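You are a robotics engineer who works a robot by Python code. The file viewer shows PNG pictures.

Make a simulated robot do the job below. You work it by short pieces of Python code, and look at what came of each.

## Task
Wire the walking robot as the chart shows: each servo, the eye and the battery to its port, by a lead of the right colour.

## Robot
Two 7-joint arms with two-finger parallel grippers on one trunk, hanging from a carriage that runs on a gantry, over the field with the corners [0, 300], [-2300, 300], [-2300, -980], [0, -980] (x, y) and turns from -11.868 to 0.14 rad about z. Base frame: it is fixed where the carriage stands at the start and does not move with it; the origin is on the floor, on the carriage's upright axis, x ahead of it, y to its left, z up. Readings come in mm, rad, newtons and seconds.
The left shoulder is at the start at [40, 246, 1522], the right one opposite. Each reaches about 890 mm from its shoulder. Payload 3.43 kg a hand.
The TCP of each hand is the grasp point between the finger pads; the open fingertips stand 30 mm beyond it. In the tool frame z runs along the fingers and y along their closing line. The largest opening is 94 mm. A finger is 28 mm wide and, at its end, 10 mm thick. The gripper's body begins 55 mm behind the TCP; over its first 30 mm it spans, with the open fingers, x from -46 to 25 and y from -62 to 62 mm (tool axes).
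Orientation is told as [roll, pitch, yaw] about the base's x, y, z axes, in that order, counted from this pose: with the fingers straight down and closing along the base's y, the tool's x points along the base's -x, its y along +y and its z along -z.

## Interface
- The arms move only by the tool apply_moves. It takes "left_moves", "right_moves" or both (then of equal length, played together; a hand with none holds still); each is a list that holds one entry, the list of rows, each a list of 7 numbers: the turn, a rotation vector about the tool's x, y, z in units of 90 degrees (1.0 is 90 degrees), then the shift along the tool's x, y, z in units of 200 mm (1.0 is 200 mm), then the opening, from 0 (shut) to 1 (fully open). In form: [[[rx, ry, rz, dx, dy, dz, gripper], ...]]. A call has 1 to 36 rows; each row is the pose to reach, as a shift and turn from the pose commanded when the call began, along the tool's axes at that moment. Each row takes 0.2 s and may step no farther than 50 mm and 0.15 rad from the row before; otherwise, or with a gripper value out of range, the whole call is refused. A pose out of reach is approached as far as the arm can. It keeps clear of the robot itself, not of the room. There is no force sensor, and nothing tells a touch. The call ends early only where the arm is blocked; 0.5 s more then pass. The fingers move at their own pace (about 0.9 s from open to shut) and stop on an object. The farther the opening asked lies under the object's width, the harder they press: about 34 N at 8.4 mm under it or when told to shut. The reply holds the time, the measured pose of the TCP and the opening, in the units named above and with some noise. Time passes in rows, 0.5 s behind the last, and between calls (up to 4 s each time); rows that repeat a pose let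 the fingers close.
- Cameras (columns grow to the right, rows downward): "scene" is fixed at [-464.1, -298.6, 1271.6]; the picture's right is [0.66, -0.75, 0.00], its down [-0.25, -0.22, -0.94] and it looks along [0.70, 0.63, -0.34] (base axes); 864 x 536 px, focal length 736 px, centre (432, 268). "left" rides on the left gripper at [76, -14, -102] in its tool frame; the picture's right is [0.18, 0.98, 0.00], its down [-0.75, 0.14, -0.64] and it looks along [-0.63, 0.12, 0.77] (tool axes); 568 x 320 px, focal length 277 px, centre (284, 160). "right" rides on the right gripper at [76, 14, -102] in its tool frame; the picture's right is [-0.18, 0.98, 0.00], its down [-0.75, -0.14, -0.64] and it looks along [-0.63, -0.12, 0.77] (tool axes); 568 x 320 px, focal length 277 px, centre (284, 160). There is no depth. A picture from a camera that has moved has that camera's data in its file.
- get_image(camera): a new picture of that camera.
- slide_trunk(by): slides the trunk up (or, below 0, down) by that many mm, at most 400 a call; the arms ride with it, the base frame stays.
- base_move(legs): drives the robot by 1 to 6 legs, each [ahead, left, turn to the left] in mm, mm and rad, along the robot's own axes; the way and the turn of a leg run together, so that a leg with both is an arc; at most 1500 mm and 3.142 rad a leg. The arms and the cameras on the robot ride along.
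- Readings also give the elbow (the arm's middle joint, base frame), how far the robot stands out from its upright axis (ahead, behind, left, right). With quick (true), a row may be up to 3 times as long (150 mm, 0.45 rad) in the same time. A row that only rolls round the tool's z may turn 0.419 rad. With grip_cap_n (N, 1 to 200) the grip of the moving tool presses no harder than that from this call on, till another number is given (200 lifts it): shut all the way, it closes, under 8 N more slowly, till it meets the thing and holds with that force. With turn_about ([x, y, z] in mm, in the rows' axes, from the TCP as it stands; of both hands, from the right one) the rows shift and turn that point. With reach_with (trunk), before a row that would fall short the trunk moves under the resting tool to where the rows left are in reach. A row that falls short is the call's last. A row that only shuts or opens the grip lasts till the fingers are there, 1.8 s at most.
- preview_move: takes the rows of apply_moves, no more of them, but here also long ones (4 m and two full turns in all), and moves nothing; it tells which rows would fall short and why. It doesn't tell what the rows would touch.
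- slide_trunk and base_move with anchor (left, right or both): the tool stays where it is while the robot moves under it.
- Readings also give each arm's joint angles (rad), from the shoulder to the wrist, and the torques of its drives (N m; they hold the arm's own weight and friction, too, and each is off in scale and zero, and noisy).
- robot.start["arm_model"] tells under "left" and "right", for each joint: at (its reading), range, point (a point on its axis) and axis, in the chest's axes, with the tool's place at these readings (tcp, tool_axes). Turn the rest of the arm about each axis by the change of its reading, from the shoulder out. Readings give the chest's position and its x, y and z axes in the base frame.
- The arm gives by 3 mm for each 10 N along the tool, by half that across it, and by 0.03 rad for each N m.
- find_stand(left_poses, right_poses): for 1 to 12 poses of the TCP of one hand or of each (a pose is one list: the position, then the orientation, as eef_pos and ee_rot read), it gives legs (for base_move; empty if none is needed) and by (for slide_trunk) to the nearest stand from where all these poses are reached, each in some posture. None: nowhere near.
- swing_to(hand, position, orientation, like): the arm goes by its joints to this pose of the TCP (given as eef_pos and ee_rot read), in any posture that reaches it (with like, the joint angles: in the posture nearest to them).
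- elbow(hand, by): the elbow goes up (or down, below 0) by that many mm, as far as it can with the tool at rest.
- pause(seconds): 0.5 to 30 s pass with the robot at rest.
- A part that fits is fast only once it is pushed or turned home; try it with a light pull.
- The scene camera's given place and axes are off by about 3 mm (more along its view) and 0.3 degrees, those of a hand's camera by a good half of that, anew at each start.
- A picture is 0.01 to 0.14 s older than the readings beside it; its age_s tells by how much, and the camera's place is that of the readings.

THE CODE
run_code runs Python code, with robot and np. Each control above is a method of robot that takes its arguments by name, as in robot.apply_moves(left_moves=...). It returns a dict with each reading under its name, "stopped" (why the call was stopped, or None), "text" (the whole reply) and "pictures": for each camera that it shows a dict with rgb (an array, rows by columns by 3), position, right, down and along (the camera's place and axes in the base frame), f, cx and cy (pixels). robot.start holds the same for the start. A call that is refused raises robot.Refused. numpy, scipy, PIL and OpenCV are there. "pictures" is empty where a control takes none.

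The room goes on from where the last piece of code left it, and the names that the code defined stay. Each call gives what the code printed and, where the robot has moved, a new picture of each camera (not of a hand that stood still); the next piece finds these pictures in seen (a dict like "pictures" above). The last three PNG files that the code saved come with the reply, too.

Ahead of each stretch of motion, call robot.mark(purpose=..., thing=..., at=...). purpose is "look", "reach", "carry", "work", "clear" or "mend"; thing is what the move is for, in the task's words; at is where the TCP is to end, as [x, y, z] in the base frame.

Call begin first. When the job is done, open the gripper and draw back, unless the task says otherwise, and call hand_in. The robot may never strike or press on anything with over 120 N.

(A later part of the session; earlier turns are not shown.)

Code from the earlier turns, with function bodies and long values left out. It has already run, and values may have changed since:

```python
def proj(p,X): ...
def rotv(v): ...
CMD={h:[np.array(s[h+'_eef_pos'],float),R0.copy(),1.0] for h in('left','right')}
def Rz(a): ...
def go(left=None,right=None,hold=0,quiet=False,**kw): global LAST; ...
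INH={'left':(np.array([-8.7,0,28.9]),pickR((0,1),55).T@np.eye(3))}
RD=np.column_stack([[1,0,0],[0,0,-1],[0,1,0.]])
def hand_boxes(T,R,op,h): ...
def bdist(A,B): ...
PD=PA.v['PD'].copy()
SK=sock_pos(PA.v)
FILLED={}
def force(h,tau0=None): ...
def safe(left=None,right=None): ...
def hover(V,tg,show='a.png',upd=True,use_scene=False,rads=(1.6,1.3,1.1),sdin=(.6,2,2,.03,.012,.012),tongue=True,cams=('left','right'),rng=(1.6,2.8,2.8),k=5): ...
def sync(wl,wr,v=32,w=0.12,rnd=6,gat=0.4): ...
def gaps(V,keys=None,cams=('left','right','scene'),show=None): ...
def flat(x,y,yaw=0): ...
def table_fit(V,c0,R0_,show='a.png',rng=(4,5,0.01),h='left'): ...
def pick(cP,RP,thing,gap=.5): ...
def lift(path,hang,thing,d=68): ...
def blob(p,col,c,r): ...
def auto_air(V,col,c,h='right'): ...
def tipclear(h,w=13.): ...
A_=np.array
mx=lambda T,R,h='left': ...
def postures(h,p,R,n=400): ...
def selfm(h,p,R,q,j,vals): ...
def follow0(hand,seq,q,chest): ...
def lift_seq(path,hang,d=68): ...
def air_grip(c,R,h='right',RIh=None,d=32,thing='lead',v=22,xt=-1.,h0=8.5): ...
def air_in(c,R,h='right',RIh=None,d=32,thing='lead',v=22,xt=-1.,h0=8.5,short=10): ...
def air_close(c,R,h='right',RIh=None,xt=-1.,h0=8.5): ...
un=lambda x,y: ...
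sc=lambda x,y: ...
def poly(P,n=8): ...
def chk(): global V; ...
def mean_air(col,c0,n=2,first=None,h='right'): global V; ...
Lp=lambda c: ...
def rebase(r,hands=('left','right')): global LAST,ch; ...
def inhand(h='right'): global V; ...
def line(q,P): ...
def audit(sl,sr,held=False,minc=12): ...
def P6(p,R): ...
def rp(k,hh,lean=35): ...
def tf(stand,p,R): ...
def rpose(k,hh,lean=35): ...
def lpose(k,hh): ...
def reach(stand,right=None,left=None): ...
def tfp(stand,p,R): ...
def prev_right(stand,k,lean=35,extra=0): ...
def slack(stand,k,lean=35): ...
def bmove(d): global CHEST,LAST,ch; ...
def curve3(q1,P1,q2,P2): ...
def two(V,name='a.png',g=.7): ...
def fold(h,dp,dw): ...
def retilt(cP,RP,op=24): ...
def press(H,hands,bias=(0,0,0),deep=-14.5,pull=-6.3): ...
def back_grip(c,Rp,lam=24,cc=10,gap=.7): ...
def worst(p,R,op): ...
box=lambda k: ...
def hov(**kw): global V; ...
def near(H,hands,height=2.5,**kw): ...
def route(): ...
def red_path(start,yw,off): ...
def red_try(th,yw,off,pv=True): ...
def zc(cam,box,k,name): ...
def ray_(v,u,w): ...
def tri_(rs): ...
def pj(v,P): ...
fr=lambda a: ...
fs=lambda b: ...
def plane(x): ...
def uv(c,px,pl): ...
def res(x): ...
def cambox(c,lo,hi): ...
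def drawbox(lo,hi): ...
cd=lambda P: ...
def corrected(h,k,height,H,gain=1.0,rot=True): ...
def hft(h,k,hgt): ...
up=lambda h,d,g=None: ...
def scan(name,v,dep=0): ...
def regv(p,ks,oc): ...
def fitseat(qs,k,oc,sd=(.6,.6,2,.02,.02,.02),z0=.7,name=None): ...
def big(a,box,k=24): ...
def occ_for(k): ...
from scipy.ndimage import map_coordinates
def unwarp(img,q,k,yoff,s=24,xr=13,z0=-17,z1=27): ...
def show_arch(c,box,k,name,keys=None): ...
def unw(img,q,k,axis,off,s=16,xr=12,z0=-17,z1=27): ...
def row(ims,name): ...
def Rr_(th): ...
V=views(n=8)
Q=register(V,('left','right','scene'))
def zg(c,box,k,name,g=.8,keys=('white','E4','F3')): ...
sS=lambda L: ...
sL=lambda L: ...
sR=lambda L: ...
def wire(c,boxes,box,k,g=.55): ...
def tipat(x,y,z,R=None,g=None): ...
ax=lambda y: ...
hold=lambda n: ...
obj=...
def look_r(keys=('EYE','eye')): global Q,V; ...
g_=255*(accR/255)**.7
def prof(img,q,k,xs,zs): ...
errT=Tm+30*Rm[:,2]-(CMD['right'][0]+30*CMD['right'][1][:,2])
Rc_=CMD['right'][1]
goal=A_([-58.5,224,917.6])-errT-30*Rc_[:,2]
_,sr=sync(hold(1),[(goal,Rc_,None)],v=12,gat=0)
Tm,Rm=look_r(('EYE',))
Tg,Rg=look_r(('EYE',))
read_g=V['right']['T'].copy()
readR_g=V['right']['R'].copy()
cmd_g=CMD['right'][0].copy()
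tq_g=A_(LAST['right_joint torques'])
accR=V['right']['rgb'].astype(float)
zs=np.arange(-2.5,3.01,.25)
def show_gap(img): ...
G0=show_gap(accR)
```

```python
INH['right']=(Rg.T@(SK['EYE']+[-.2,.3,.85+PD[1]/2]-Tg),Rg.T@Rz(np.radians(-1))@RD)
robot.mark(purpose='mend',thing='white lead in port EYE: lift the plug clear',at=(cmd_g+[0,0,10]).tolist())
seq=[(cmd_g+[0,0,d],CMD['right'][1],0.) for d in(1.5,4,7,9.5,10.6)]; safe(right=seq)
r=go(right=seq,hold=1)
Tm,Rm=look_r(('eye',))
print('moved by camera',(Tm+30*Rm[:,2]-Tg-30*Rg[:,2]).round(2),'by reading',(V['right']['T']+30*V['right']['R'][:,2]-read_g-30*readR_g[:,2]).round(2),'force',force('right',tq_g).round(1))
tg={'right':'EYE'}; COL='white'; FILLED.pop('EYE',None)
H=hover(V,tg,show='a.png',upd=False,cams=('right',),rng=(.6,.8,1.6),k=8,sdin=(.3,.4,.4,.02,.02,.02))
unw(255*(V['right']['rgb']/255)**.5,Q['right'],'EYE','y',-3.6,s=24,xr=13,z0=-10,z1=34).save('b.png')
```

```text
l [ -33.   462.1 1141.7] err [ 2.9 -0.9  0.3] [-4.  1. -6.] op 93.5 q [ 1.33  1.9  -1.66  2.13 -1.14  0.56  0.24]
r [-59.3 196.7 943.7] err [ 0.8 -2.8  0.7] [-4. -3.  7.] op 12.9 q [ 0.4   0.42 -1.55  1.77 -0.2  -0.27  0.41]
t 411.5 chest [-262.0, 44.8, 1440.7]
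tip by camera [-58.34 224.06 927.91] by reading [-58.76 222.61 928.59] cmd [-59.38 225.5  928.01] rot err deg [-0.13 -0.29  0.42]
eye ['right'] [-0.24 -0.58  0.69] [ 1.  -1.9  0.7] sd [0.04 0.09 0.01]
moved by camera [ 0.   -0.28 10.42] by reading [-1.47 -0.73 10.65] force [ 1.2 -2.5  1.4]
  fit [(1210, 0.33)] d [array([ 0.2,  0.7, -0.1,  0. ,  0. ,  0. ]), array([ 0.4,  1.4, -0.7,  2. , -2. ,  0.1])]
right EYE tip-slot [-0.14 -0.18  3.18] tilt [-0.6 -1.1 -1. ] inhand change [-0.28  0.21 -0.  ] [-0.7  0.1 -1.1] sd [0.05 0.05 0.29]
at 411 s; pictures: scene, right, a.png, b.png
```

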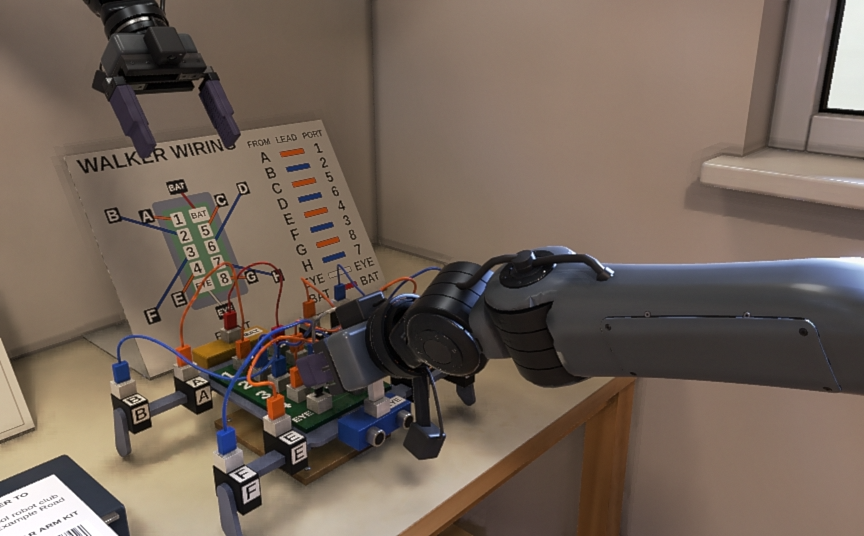

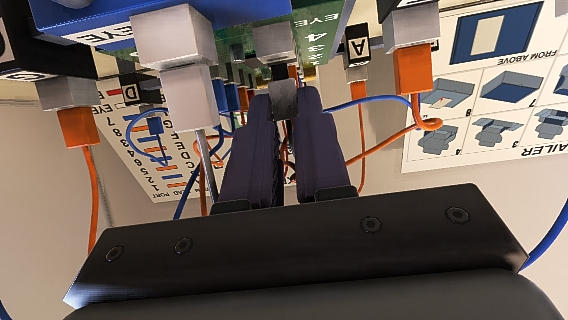

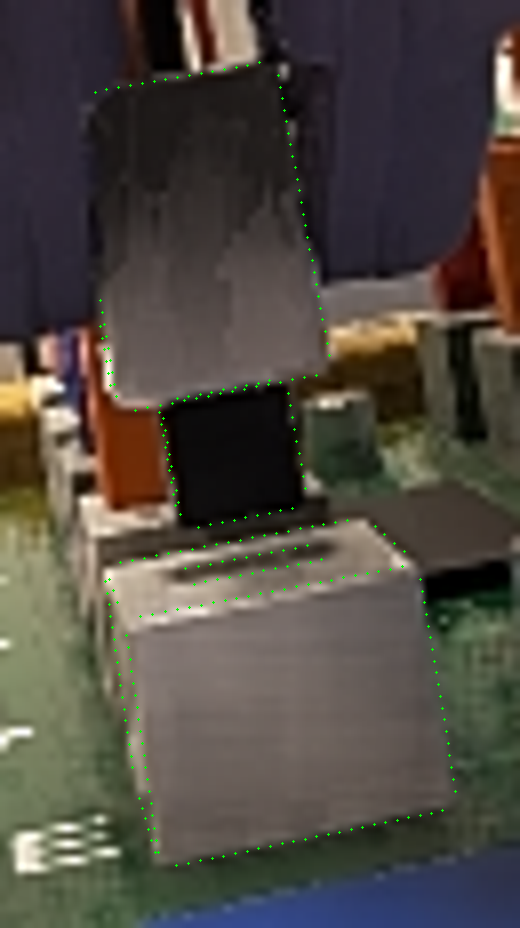

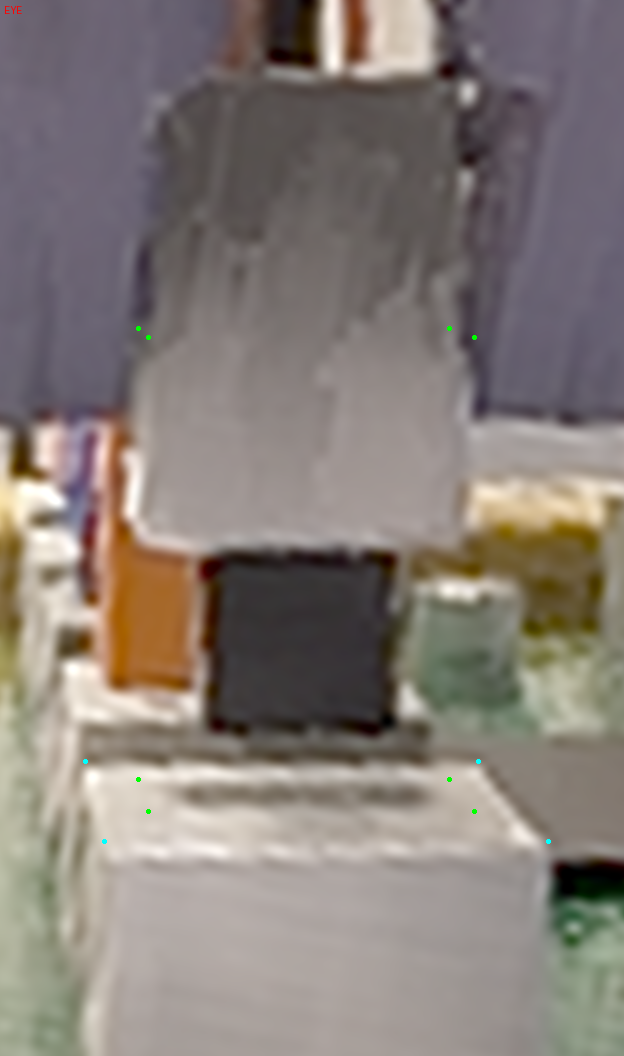

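```python
img=V['right']['rgb'].astype(float)
zs=np.arange(-2.5,2.01,.25); print('z   ',zs)
for nm,xs in(('left',np.arange(-5,-3,.2)),('mid',np.arange(-2,2,.2)),('right',np.arange(3,5,.2))): print(nm,prof(img,Q['right'],'eye',xs,zs).round().astype(int))
zs=np.arange(18,22.1,.25); print('z   ',zs)
for nm,xs in(('left',np.arange(-5,-3,.2)),('right',np.arange(3,5,.2))): print(nm,prof(img,Q['right'],'eye',xs,zs).round().astype(int))
unw(255*(img/255)**.7,Q['right'],'eye','y',-3.6,s=28,xr=13,z0=-16,z1=34).save('a.png')
zg('scene',(260,280,460,450),7,'b.png',keys=())
```

```text
z    [-2.5  -2.25 -2.   -1.75 -1.5  -1.25 -1.   -0.75 -0.5  -0.25  0.    0.25  0.5   0.75  1.    1.25  1.5   1.75  2.  ]
left [185 178 220 240 189 167 161 145 129 106 109  93  38  31  85  95 124 136 129]
mid [183 175 211 241 191 157 157 138 118 104 108  94  34  38  80  71 110 128 120]
right [180 171 195 229 187 150 148 136 117 102  97  94  88  87  86  77 107 133 123]
z    [18.   18.25 18.5  18.75 19.   19.25 19.5  19.75 20.   20.25 20.5  20.75 21.   21.25 21.5  21.75 22.  ]
left [156 156 155 154 153 154 148 157 179 179 143 118 129 125 124 126 123]
right [166 166 165 164 164 164 162 161 182 207 190 154 153 162 160 157 158]
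at 411 s; pictures: a.png, b.png
```

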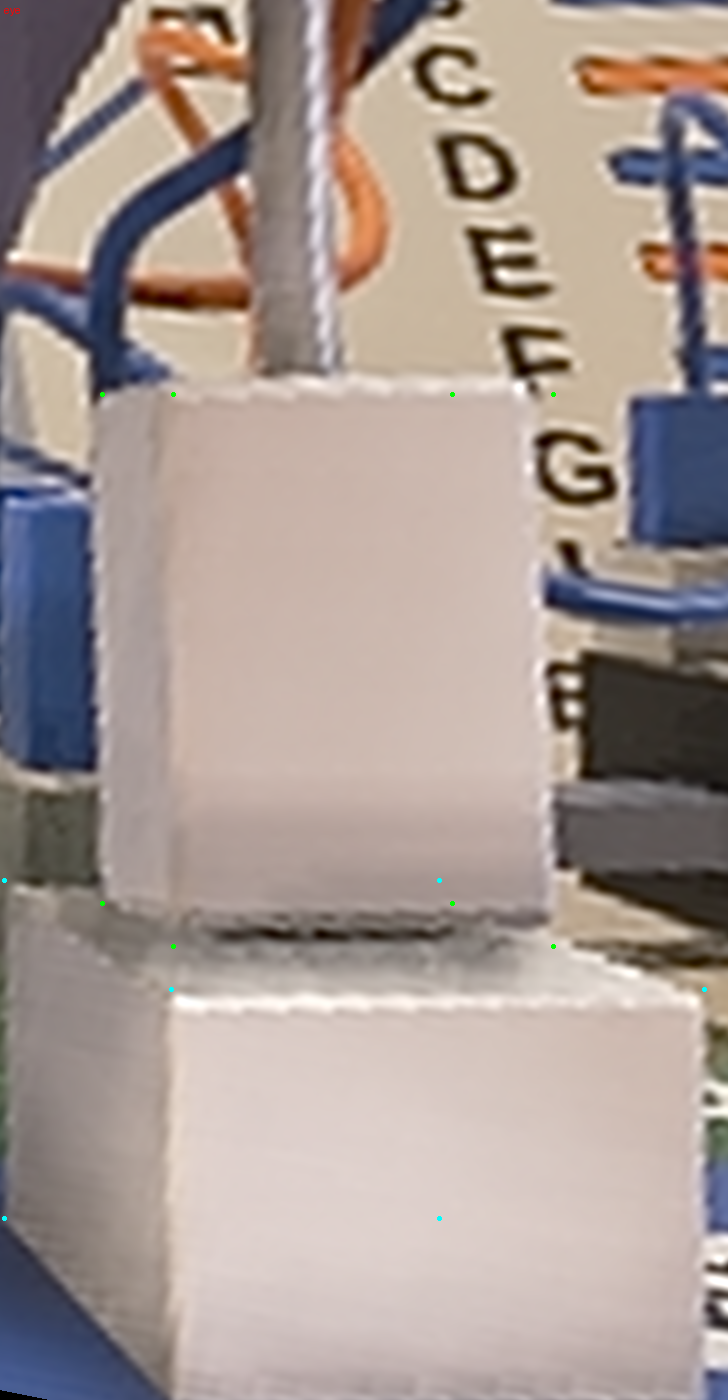

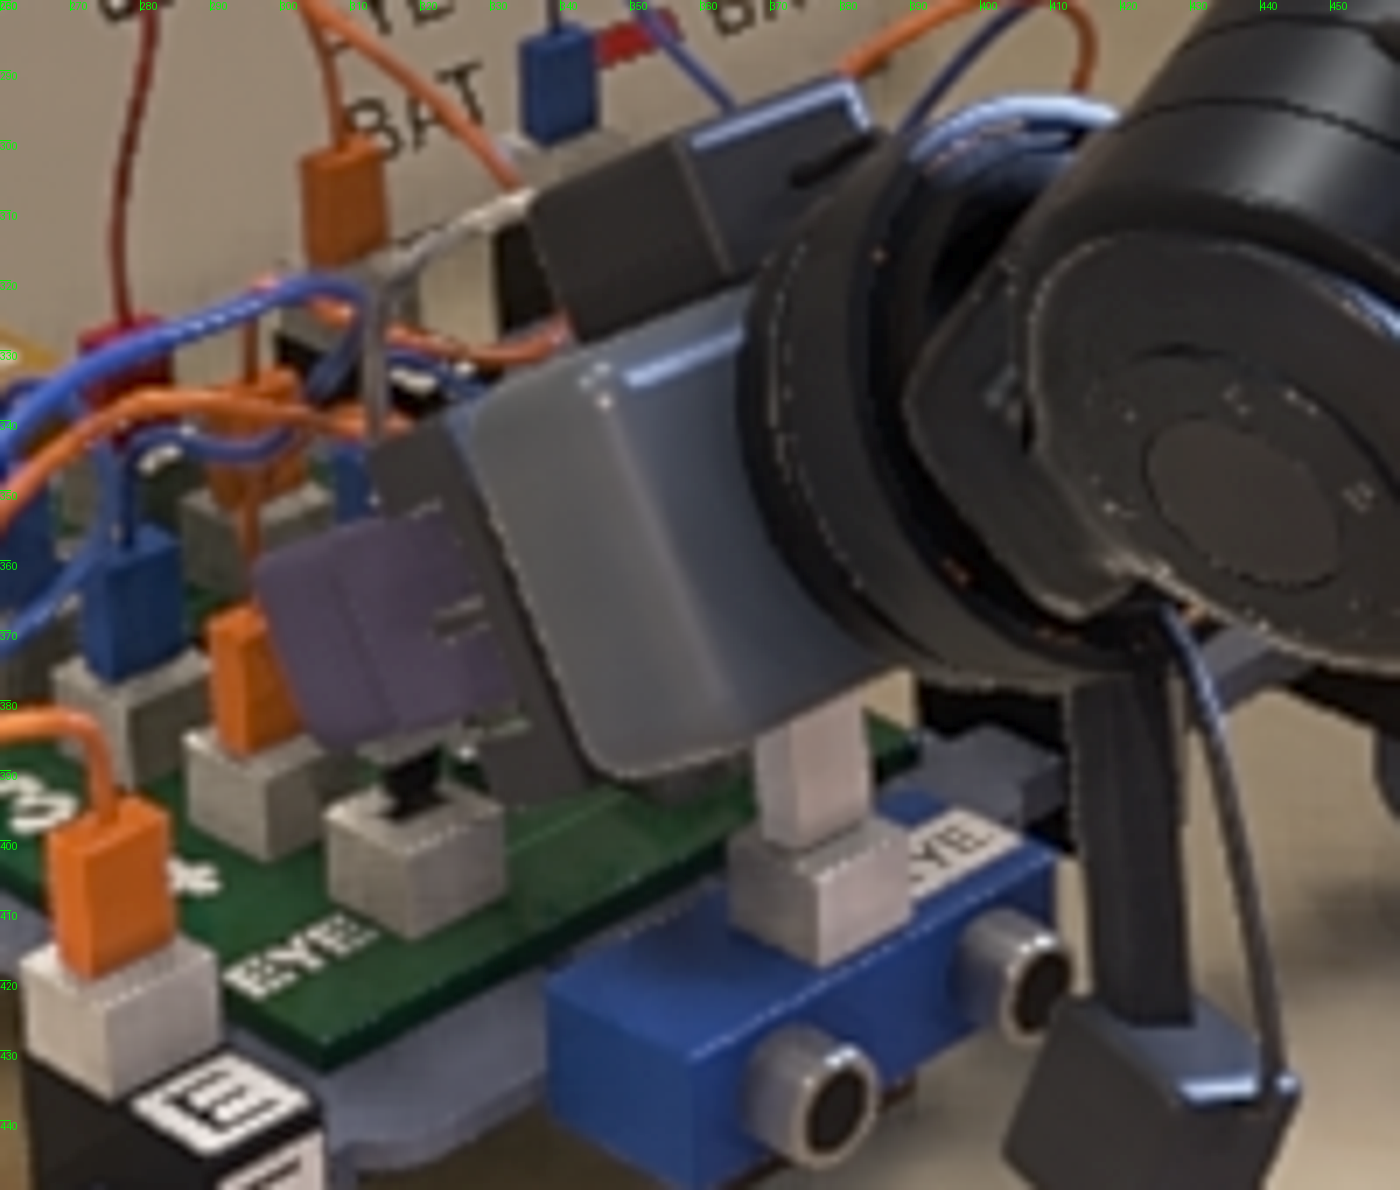

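```python
ok=press(H,['right'],deep=-13.0,pull=-6.8)
FILLED['EYE']='white'
Tm,Rm=look_r(('EYE','eye'))
img=V['right']['rgb'].astype(float)
G1=show_gap(img)
zs=np.arange(-1.5,2.01,.25); print('eye mid',prof(img,Q['right'],'eye',np.arange(-2,2,.2),zs).round().astype(int))
row([G0,G1,unw(255*(img/255)**.7,Q['right'],'eye','y',-3.6,s=24,xr=13,z0=-10,z1=34)],'b.png')
```

```text
entered (cmd -6) {'right': -3.7} [-6.2]
pressed {'right': -8.9} [-7.1]
pulled (cmd -6.8) {'right': -8.6} [-3.8]
tip by camera [-58.   224.26 917.02] by reading [-57.31 223.16 916.87] cmd [-59.25 225.38 918.03] rot err deg [ 0.04 -0.28  0.4 ]
EYE ['right'] [0.18 0.73 0.07] [-1.5 -0.6 -2.7] sd [0.05 0.24 0.06]
eye ['right'] [0.08 0.24 0.66] [-1.3 -1.1  1.8] sd [0.05 0.11 0.02]
z    [-1.5  -1.25 -1.   -0.75 -0.5  -0.25  0.    0.25  0.5   0.75  1.    1.25  1.5   1.75  2.    2.25  2.5   2.75  3.  ]
mid  [70 82 94 81 56 49 54 47 34 36 50 57 53 50 49 48 48 51 56]
z    [18.5  18.75 19.   19.25 19.5  19.75 20.   20.25 20.5  20.75 21.   21.25 21.5  21.75 22.   22.25 22.5 ]
top  [ 27  28  25  20  28  55  78  71  50  39  40  48  68  93 106 103  97]
eye mid [141 141 185 170 111 120 105  52  36  40  70  69  90 117 111]
at 414 s; pictures: scene, right, b.png
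```

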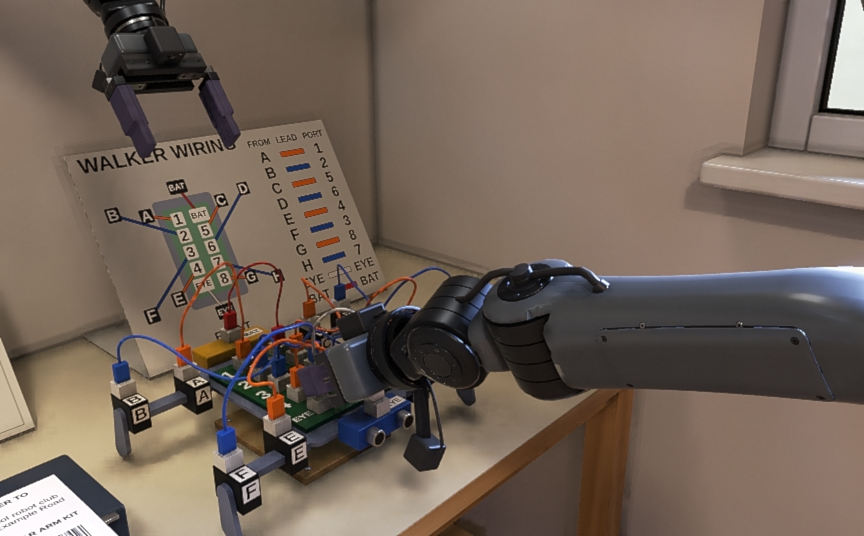

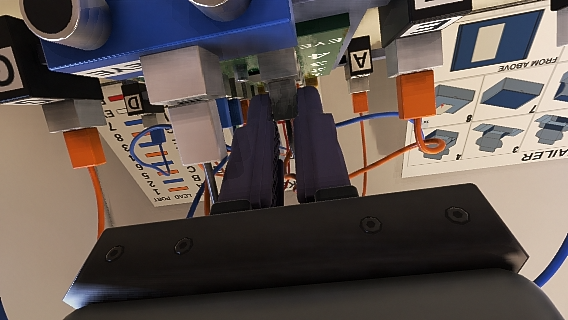

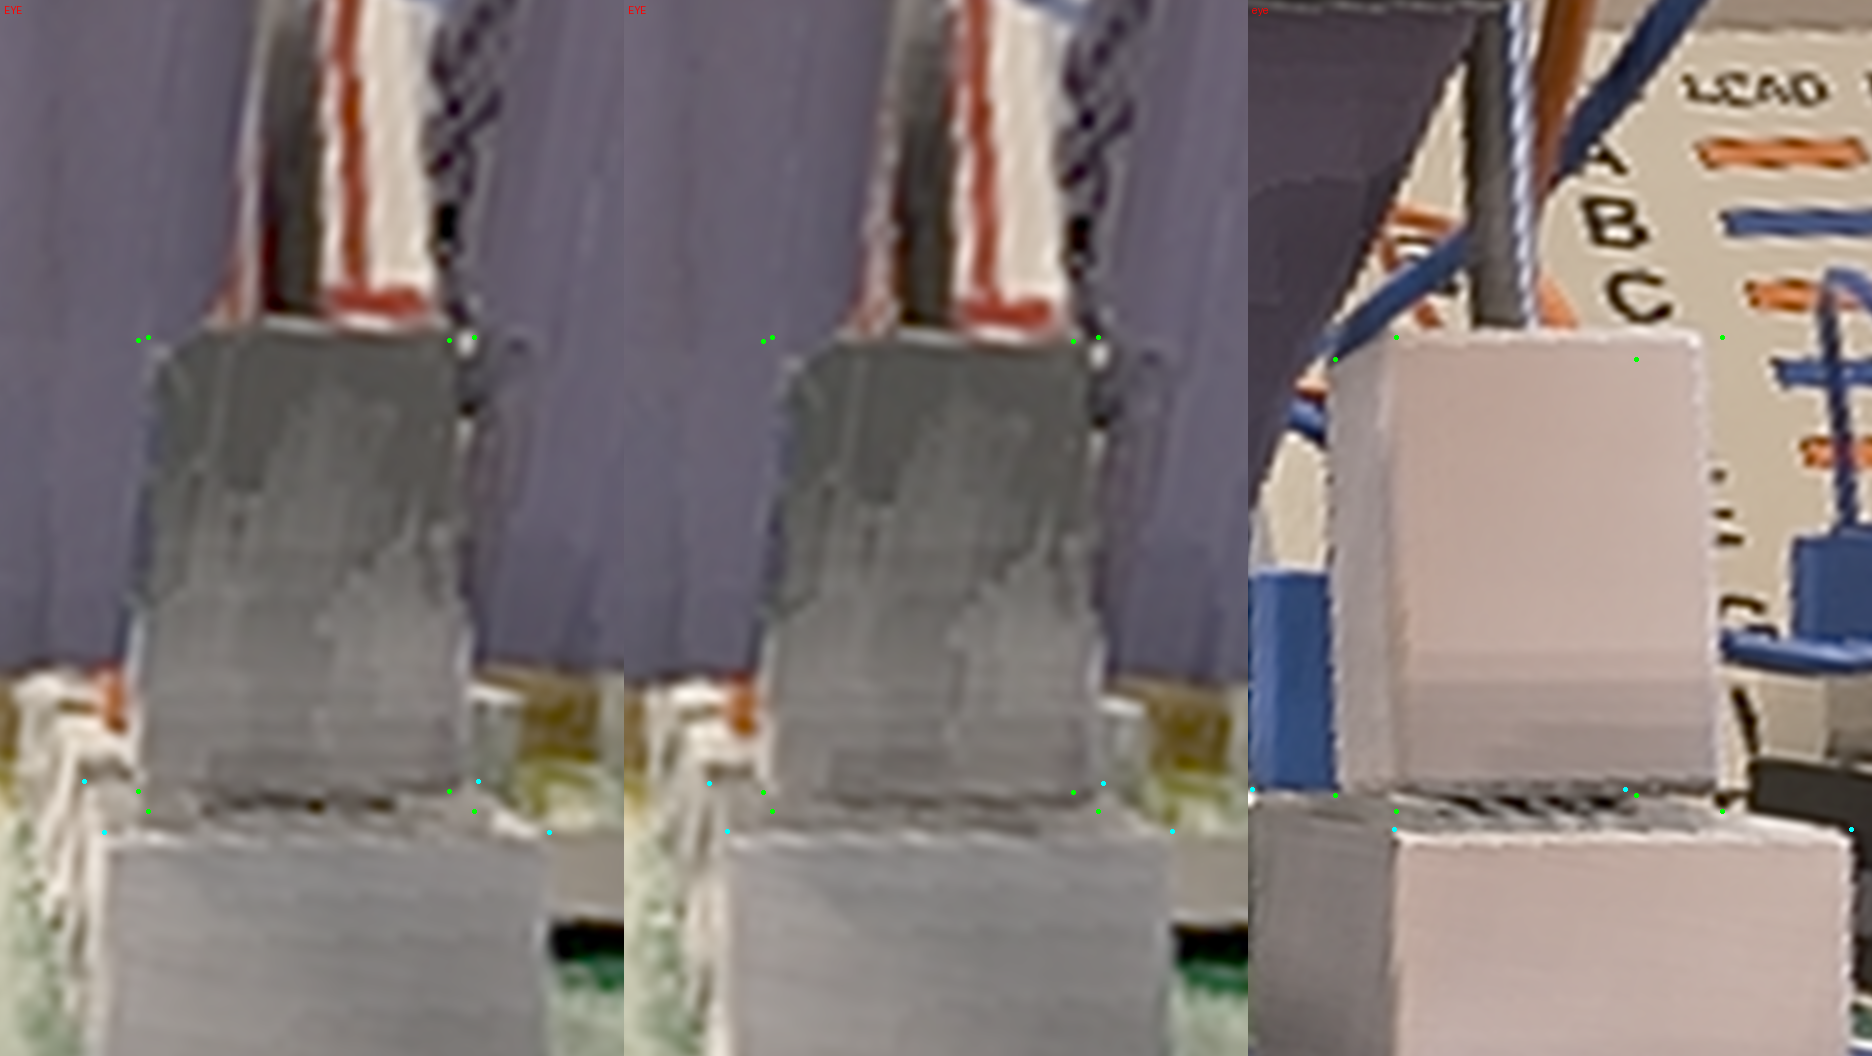

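```python
robot.mark(purpose='clear',thing='white lead in port EYE',at=tipat(-7,164,ax(164)+2)[0].tolist())
r=go(right=[(CMD['right'][0]+[-.4,0,-1.0],CMD['right'][1],21/94)],hold=1,quiet=True); assert r['right_opening']>17.5,r['right_opening']
R6=Rr_(60); tp=lambda x,y,z,R=R6,g=None:(A_([x,y,z],float)-30*R[:,2],R,g)
Rc_=CMD['right'][1]
wr=[tp(-60.3,207,929.5,Rc_),tp(-66,190,940,Rc_),tp(-66,160,956,Rc_),tp(-58,137,953),tp(-37,136,943),tp(-35,148,937)]
_,sr=sync(hold(6),wr,v=15,gat=0,rnd=2); audit(None,sr,False); safe(right=sr)
for n,B in obj.items(): print(n,[round(float(bdist(B,hand_boxes(p,R,g*94,'right'))),1) for p,R,g in sr])
print([np.round(p+30*R[:,2]).astype(int).tolist() for p,R,g in sr])
n1=6
r=go(right=sr,hold=1)
Tm,Rm=look_r(('EYE','eye'))
img=V['right']['rgb'].astype(float)
row([unw(255*(img/255)**.7,Q['right'],k,'y',-3.6,s=24,xr=13,z0=-10,z1=34) for k in('EYE','eye')],'b.png'); zg('scene',(230,280,460,450),6,'c.png',keys=())
```

```text
right 11 True margin 0.54 j4 {'wallx': 474, 'wally': 483, 'sill': 389, 'chart': 310, 'table': 69, 'walker': -4}
right walker [ 2  6  7 10  9 14 21 27 24 16 12]
right white [ 0  0  0  2  2  7  7 15 16 13 11]
right E4 [10 10 11 11 23 36 49 57 56 51 48]
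eyeplug [5.3, 6.0, 6.7, 9.7, 9.6, 14.0, 21.2, 27.0, 23.7, 16.2, 12.4]
EYEplug [2.1, 6.3, 20.2, 34.3, 48.6, 62.7, 74.5, 80.7, 77.6, 70.1, 66.0]
4 [22.9, 34.3, 48.3, 62.4, 76.7, 90.8, 102.8, 109.7, 107.3, 100.1, 96.1]
sock [7.9, 15.3, 27.9, 41.4, 55.3, 68.9, 80.1, 86.4, 83.2, 75.6, 71.5]
[[-60, 221, 920], [-61, 211, 927], [-63, 199, 934], [-65, 187, 941], [-66, 175, 948], [-65, 161, 953], [-61, 148, 954], [-52, 138, 950], [-41, 139, 944], [-36, 144, 939], [-35, 148, 937]]
l [ -33.   462.  1141.8] err [ 2.9 -1.   0.4] [-4.  1. -7.] op 93.5 q [ 1.33  1.9  -1.66  2.13 -1.14  0.56  0.24]
r [-31.2 119.7 953.1] err [ 3.8 -2.3  1.1] [-2. -5.  3.] op 20.6 q [ 0.46  0.63 -1.53  1.88 -0.27 -0.15  0.45]
t 418.5 chest [-262.0, 44.8, 1440.4]
tip by camera [-32.65 146.7  938.45] by reading [-31.22 145.65 938.04] cmd [-35. 148. 937.] rot err deg [ 0.16 -0.33  0.28]
EYE ['right'] [ 0.16 -0.44  0.44] [ 1.   0.5 -1.7] sd [0.07 0.29 0.07]
eye ['right'] [ 0.12 -1.13  0.74] [2.7 1.4 0.9] sd [0.05 0.25 0.04]
at 419 s; pictures: scene, right, a.png, b.png, c.png
```

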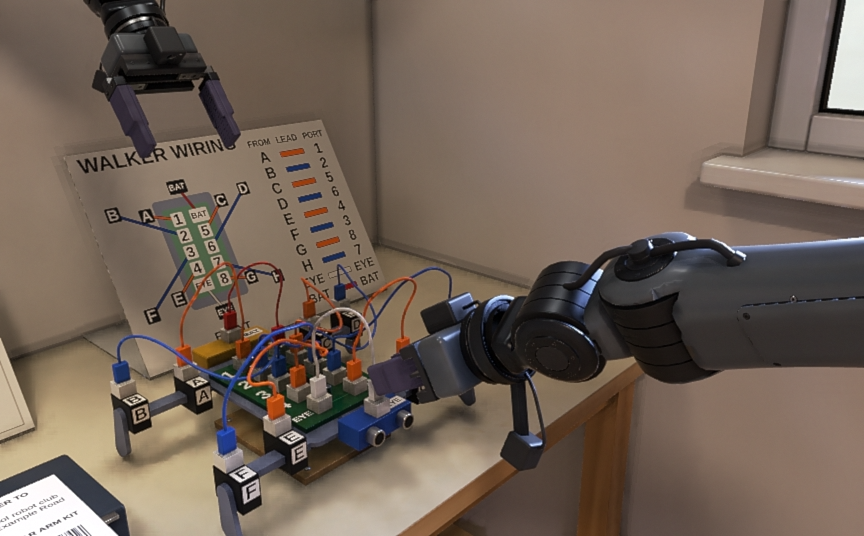

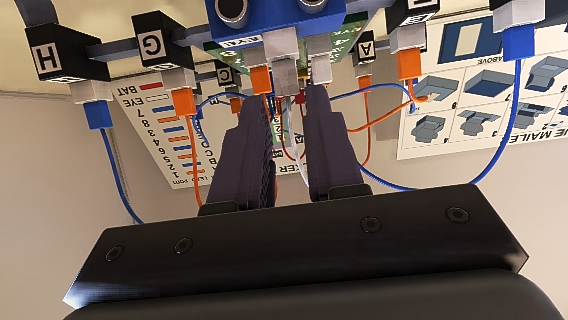

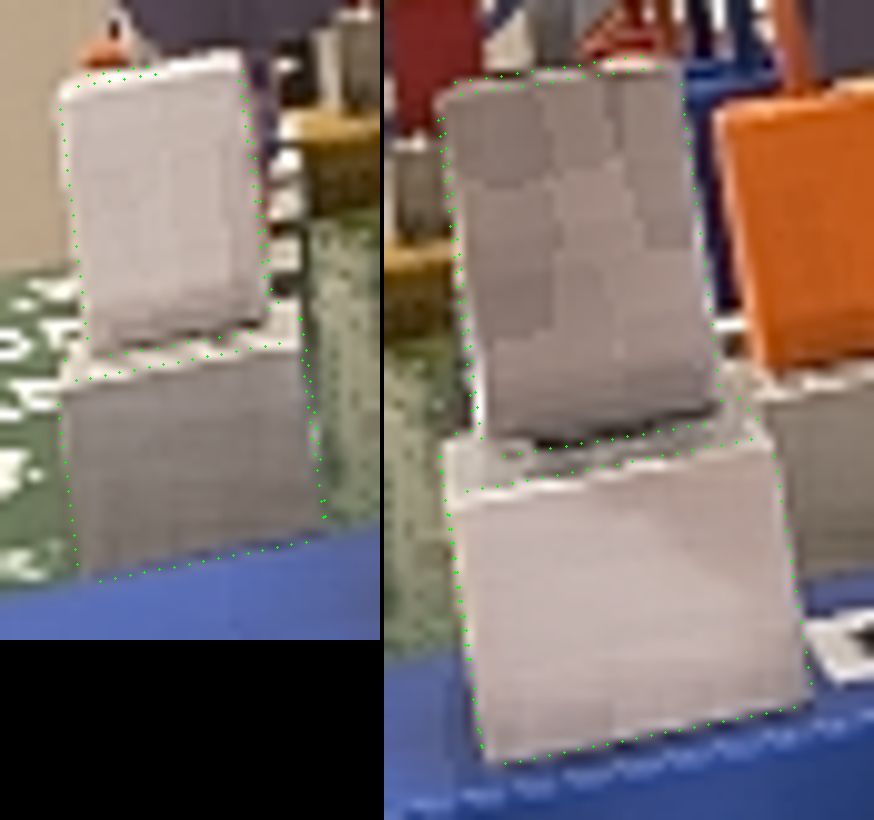

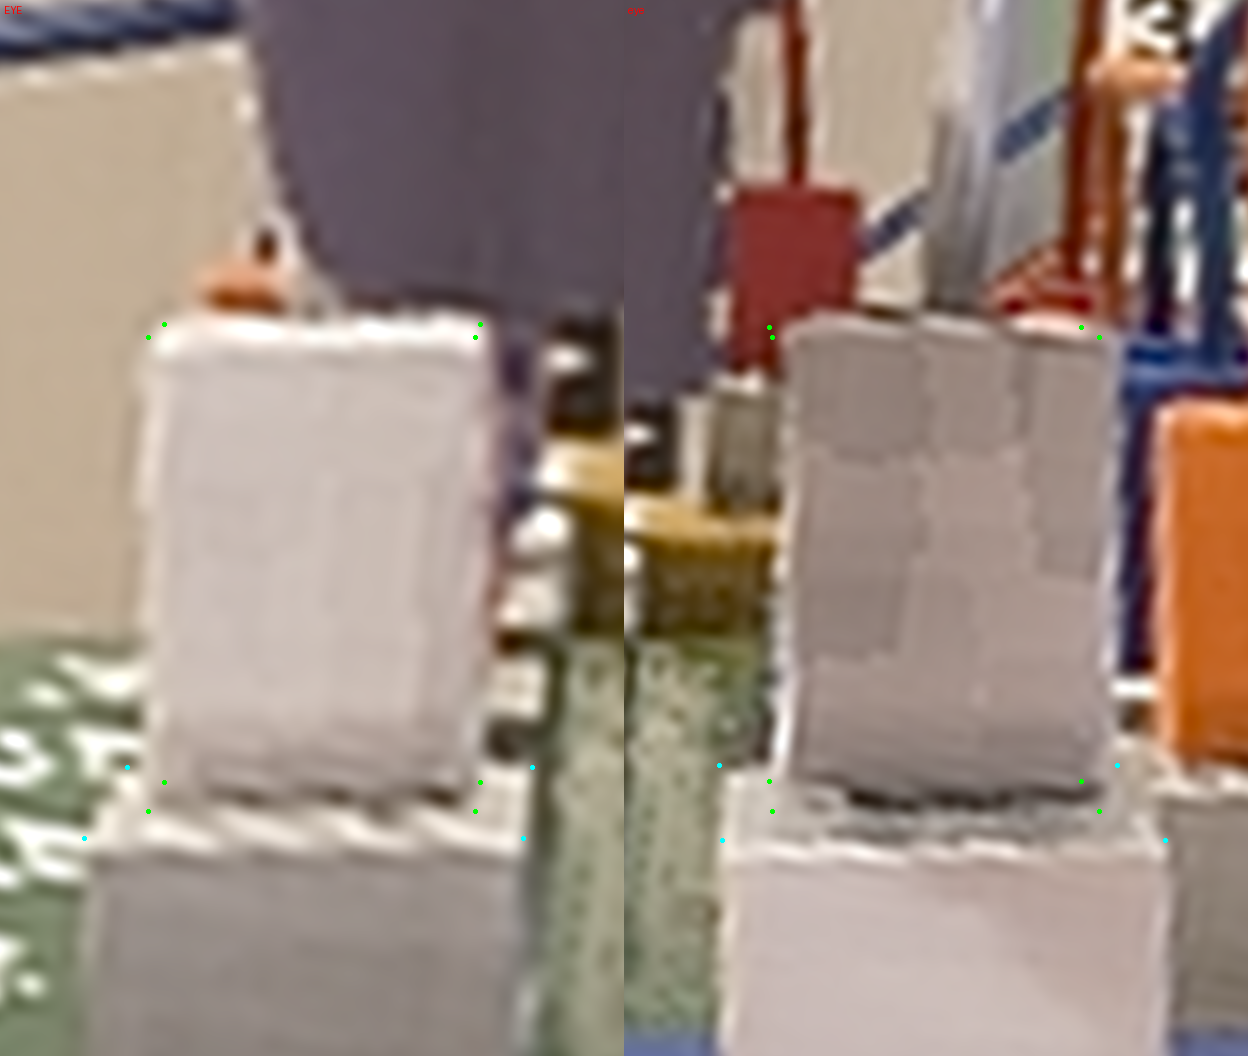

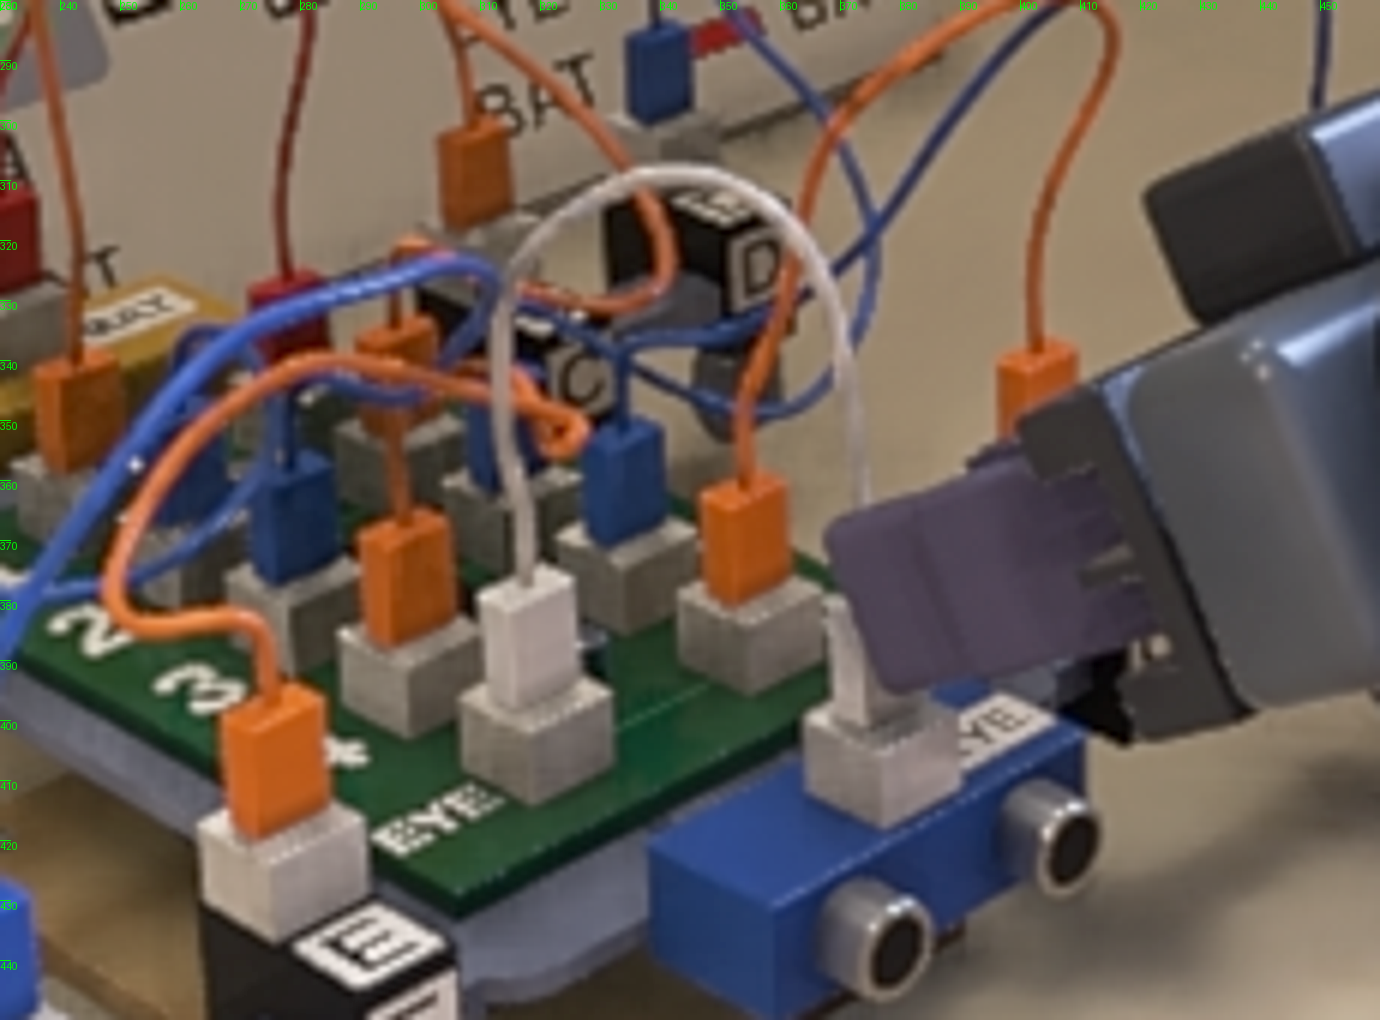

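```python
fitseat([Q['scene']],'EYE',occ_for('EYE'),sd=(.3,.3,2,.02,.02,.005),z0=.5)
errT=Tm+30*Rm[:,2]-(CMD['right'][0]+30*CMD['right'][1][:,2])
Rc_=CMD['right'][1]; goal=A_([-34.2,165.8,925.6])-errT*[.75,1,.6]-30*Rc_[:,2]
_,sr=sync(hold(1),[(goal,Rc_,None)],v=12,gat=0); safe(right=sr)
robot.mark(purpose='mend',thing='white lead in the eye: grip the plug that stands proud',at=goal.tolist())
r=go(right=sr,hold=1)
Tm,Rm=look_r(('eye',))
print('plug in tool',(Rm.T@(SK['eye']+[.35,-.9,.8+PD[1]/2]-Tm)).round(2))
zg('right',(190,40,390,220),6,'b.png',keys=(),g=.6)
```

```text
EYE ['scene'] [ 0.09 -0.18 -0.03] [ 0.1 -1.2 -0. ] sd [0.2  0.24 0.21]
l [ -33.1  462.  1141.7] err [ 2.8 -1.   0.3] [-4.  1. -7.] op 93.5 q [ 1.33  1.9  -1.66  2.13 -1.14  0.56  0.24]
r [-34.5 141.  940.1] err [ 1.5 -0.1  0.4] [-2. -5.  3.] op 20.6 q [ 0.45  0.56 -1.53  1.81 -0.25 -0.16  0.43]
t 419.7 chest [-262.1, 44.8, 1440.4]
tip by camera [-33.97 167.47 925.03] by reading [-34.52 166.95 925.04] cmd [-35.96 167.1  924.73] rot err deg [ 0.13 -0.34  0.26]
eye ['right'] [ 0.14 -0.33  0.59] [0.4 1.2 1.2] sd [0.04 0.22 0.07]
plug in tool [ 9.34  0.27 26.06]
at 420 s; pictures: scene, right, a.png, b.png
```

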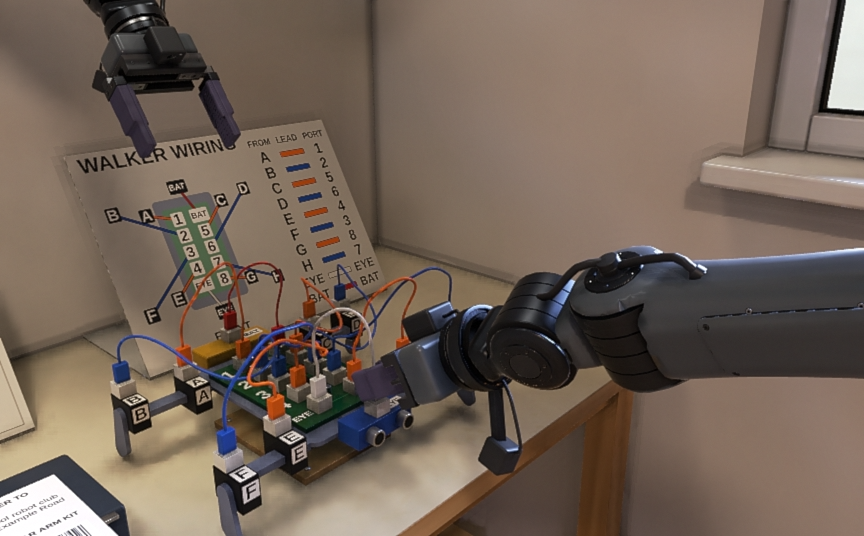

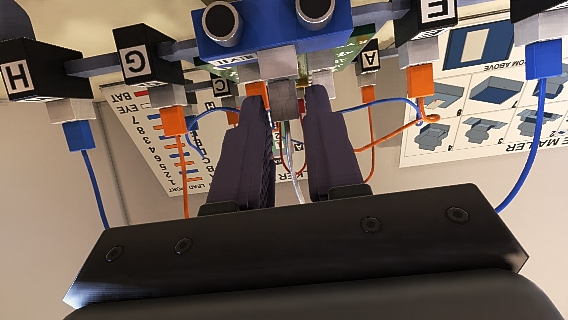

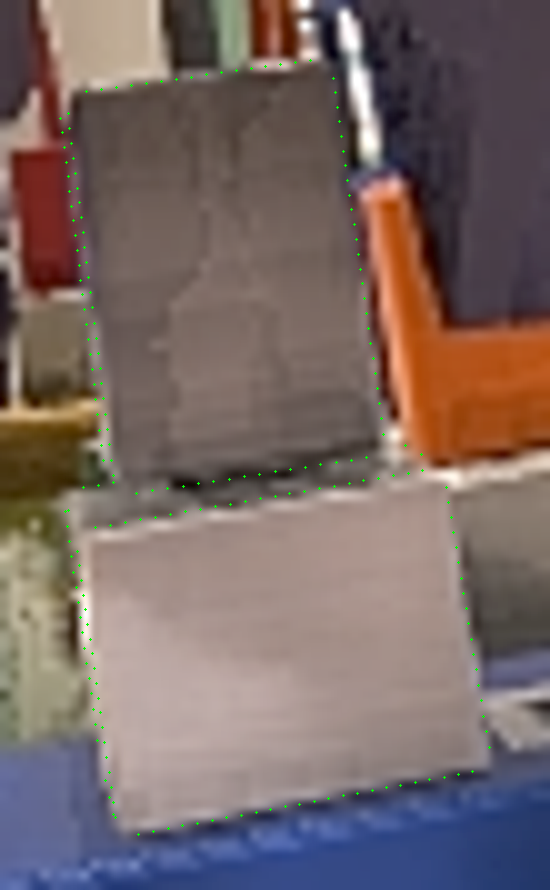

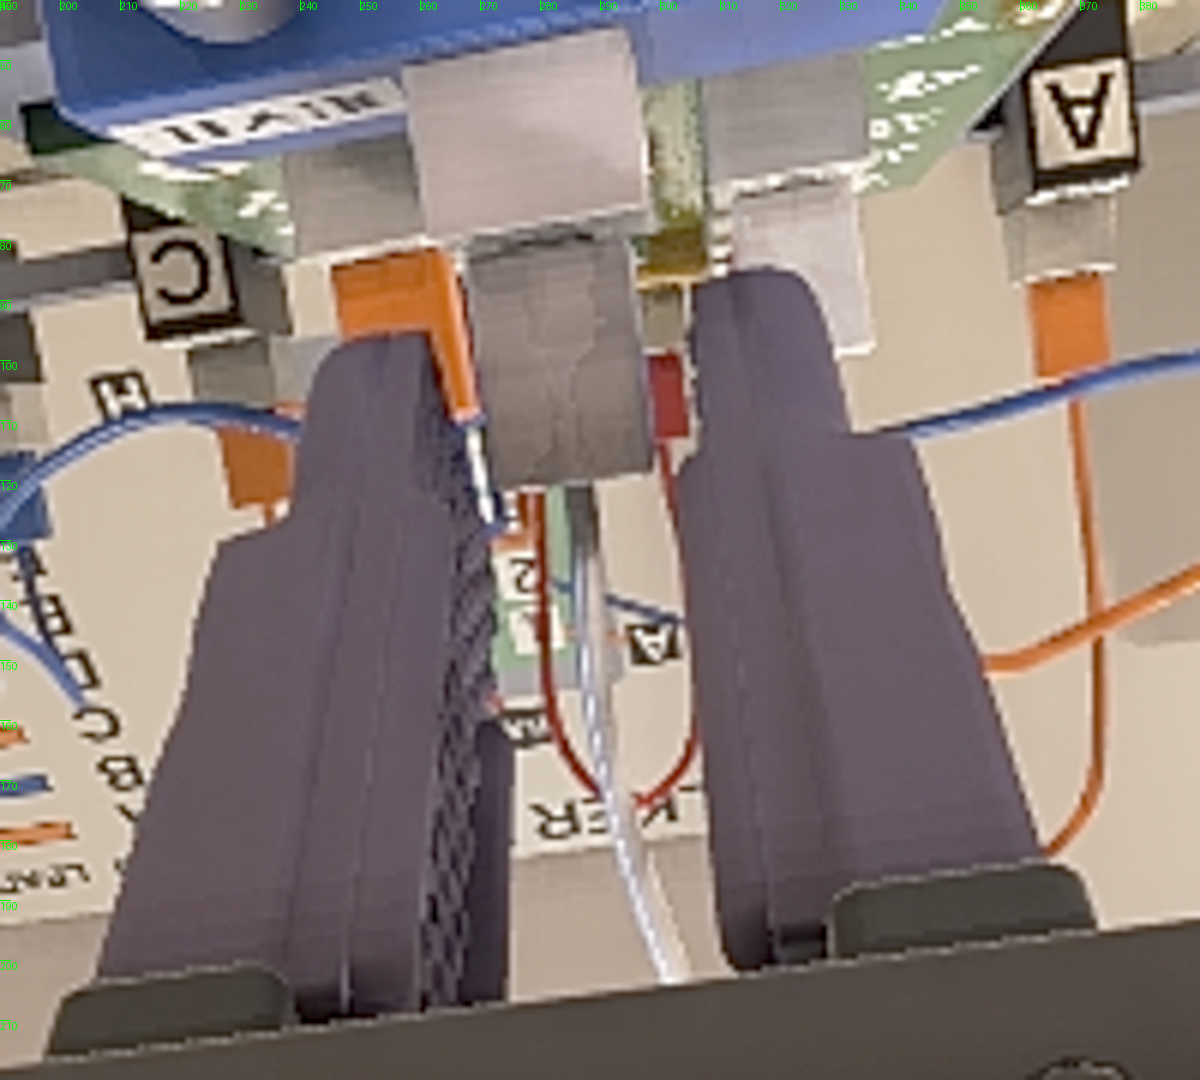

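```python
r=go(right=[(CMD['right'][0]+[-.2,0,0],CMD['right'][1],0.)],hold=1,quiet=True); print(r['right_opening']); assert 11.5<r['right_opening']<14.5
Tg,Rg=look_r(('eye',)); cmd_g=CMD['right'][0].copy(); tq_g=A_(LAST['right_joint torques'])
Ge0=unw(255*(V['right']['rgb']/255)**.5,Q['right'],'eye','y',-3.6,s=24,xr=13,z0=-10,z1=34)
Rp=rotv(A_([np.radians(1.5),0,0]))@RD
INH['right']=(Rg.T@(SK['eye']+[.2,-.7,.75+PD[1]/2]-Tg),Rg.T@Rp)
robot.mark(purpose='mend',thing='white lead in the eye: lift the plug clear',at=(cmd_g+[0,0,10]).tolist())
seq=[(cmd_g+[0,.3*d/10,d],CMD['right'][1],0.) for d in(1.5,4,7,9.5,10.4)]; safe(right=seq)
r=go(right=seq,hold=1)
Tm,Rm=look_r(('EYE',))
print('moved by camera',(Tm+30*Rm[:,2]-Tg-30*Rg[:,2]).round(2))
tg={'right':'eye'}; FILLED.pop('eye',None)
H=hover(V,tg,show=None,upd=False,cams=('right',),rng=(.6,.8,1.6),k=8,sdin=(.3,.4,.4,.02,.02,.02))
Hs=hover(V,tg,show='a.png',upd=False,use_scene=True,cams=('right',),rng=(.6,.8,1.6),k=8,sdin=(.3,.4,.4,.02,.02,.02))
```

```text
13.0
tip by camera [-33.79 166.47 924.98] by reading [-32.62 164.95 924.84] cmd [-36.16 167.1  924.73] rot err deg [ 0.07 -0.34  0.29]
eye ['right'] [ 0.14 -0.58  0.46] [0.3 0.6 1.5] sd [0.05 0.24 0.07]
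l [ -33.1  462.1 1141.7] err [ 2.8 -0.9  0.3] [-4.  1. -6.] op 93.5 q [ 1.33  1.9  -1.66  2.13 -1.14  0.56  0.24]
r [-34.4 139.8 950.3] err [ 1.8 -1.6  0.2] [-2. -5.  5.] op 12.9 q [ 0.45  0.58 -1.53  1.85 -0.26 -0.18  0.45]
t 422.2 chest [-262.0, 44.8, 1440.5]
tip by camera [-33.97 167.1  935.34] by reading [-34.47 165.75 935.24] cmd [-36.16 167.41 935.13] rot err deg [ 0.18 -0.34  0.27]
EYE ['right'] [ 0.08 -0.74  0.52] [ 0.   0.8 -2.8] sd [0.07 0.28 0.05]
moved by camera [-0.18  0.63 10.36]
  fit [(910, 0.35)] d [array([ 0.2,  0.7, -0.1,  0. ,  0. ,  0. ]), array([ 0.5,  1.3, -0. ,  5.5, -1.5, -0.7])]
right eye tip-slot [ 0.13 -0.2   3.09] tilt [ 0.1 -0.3  0.4] inhand change [ 0.    0.13 -0.17] [-1.5 -0.4 -0.3] sd [0.06 0.06 0.3 ]
  fit [(909, 0.35), (15, 0.12)] d [array([ 0.2,  0.7, -0.1,  0. ,  0. ,  0. ]), array([ 0.5,  1.3, -0. ,  5.4, -1.5, -0.7])]
right eye tip-slot [0.16 0.22 3.05] tilt [ 0.4 -0.4  0.5] inhand change [0.02 0.18 0.15] [-1.2 -0.5 -0.4] sd [0.06 0.05 0.28]
at 422 s; pictures: scene, right, a.png
```

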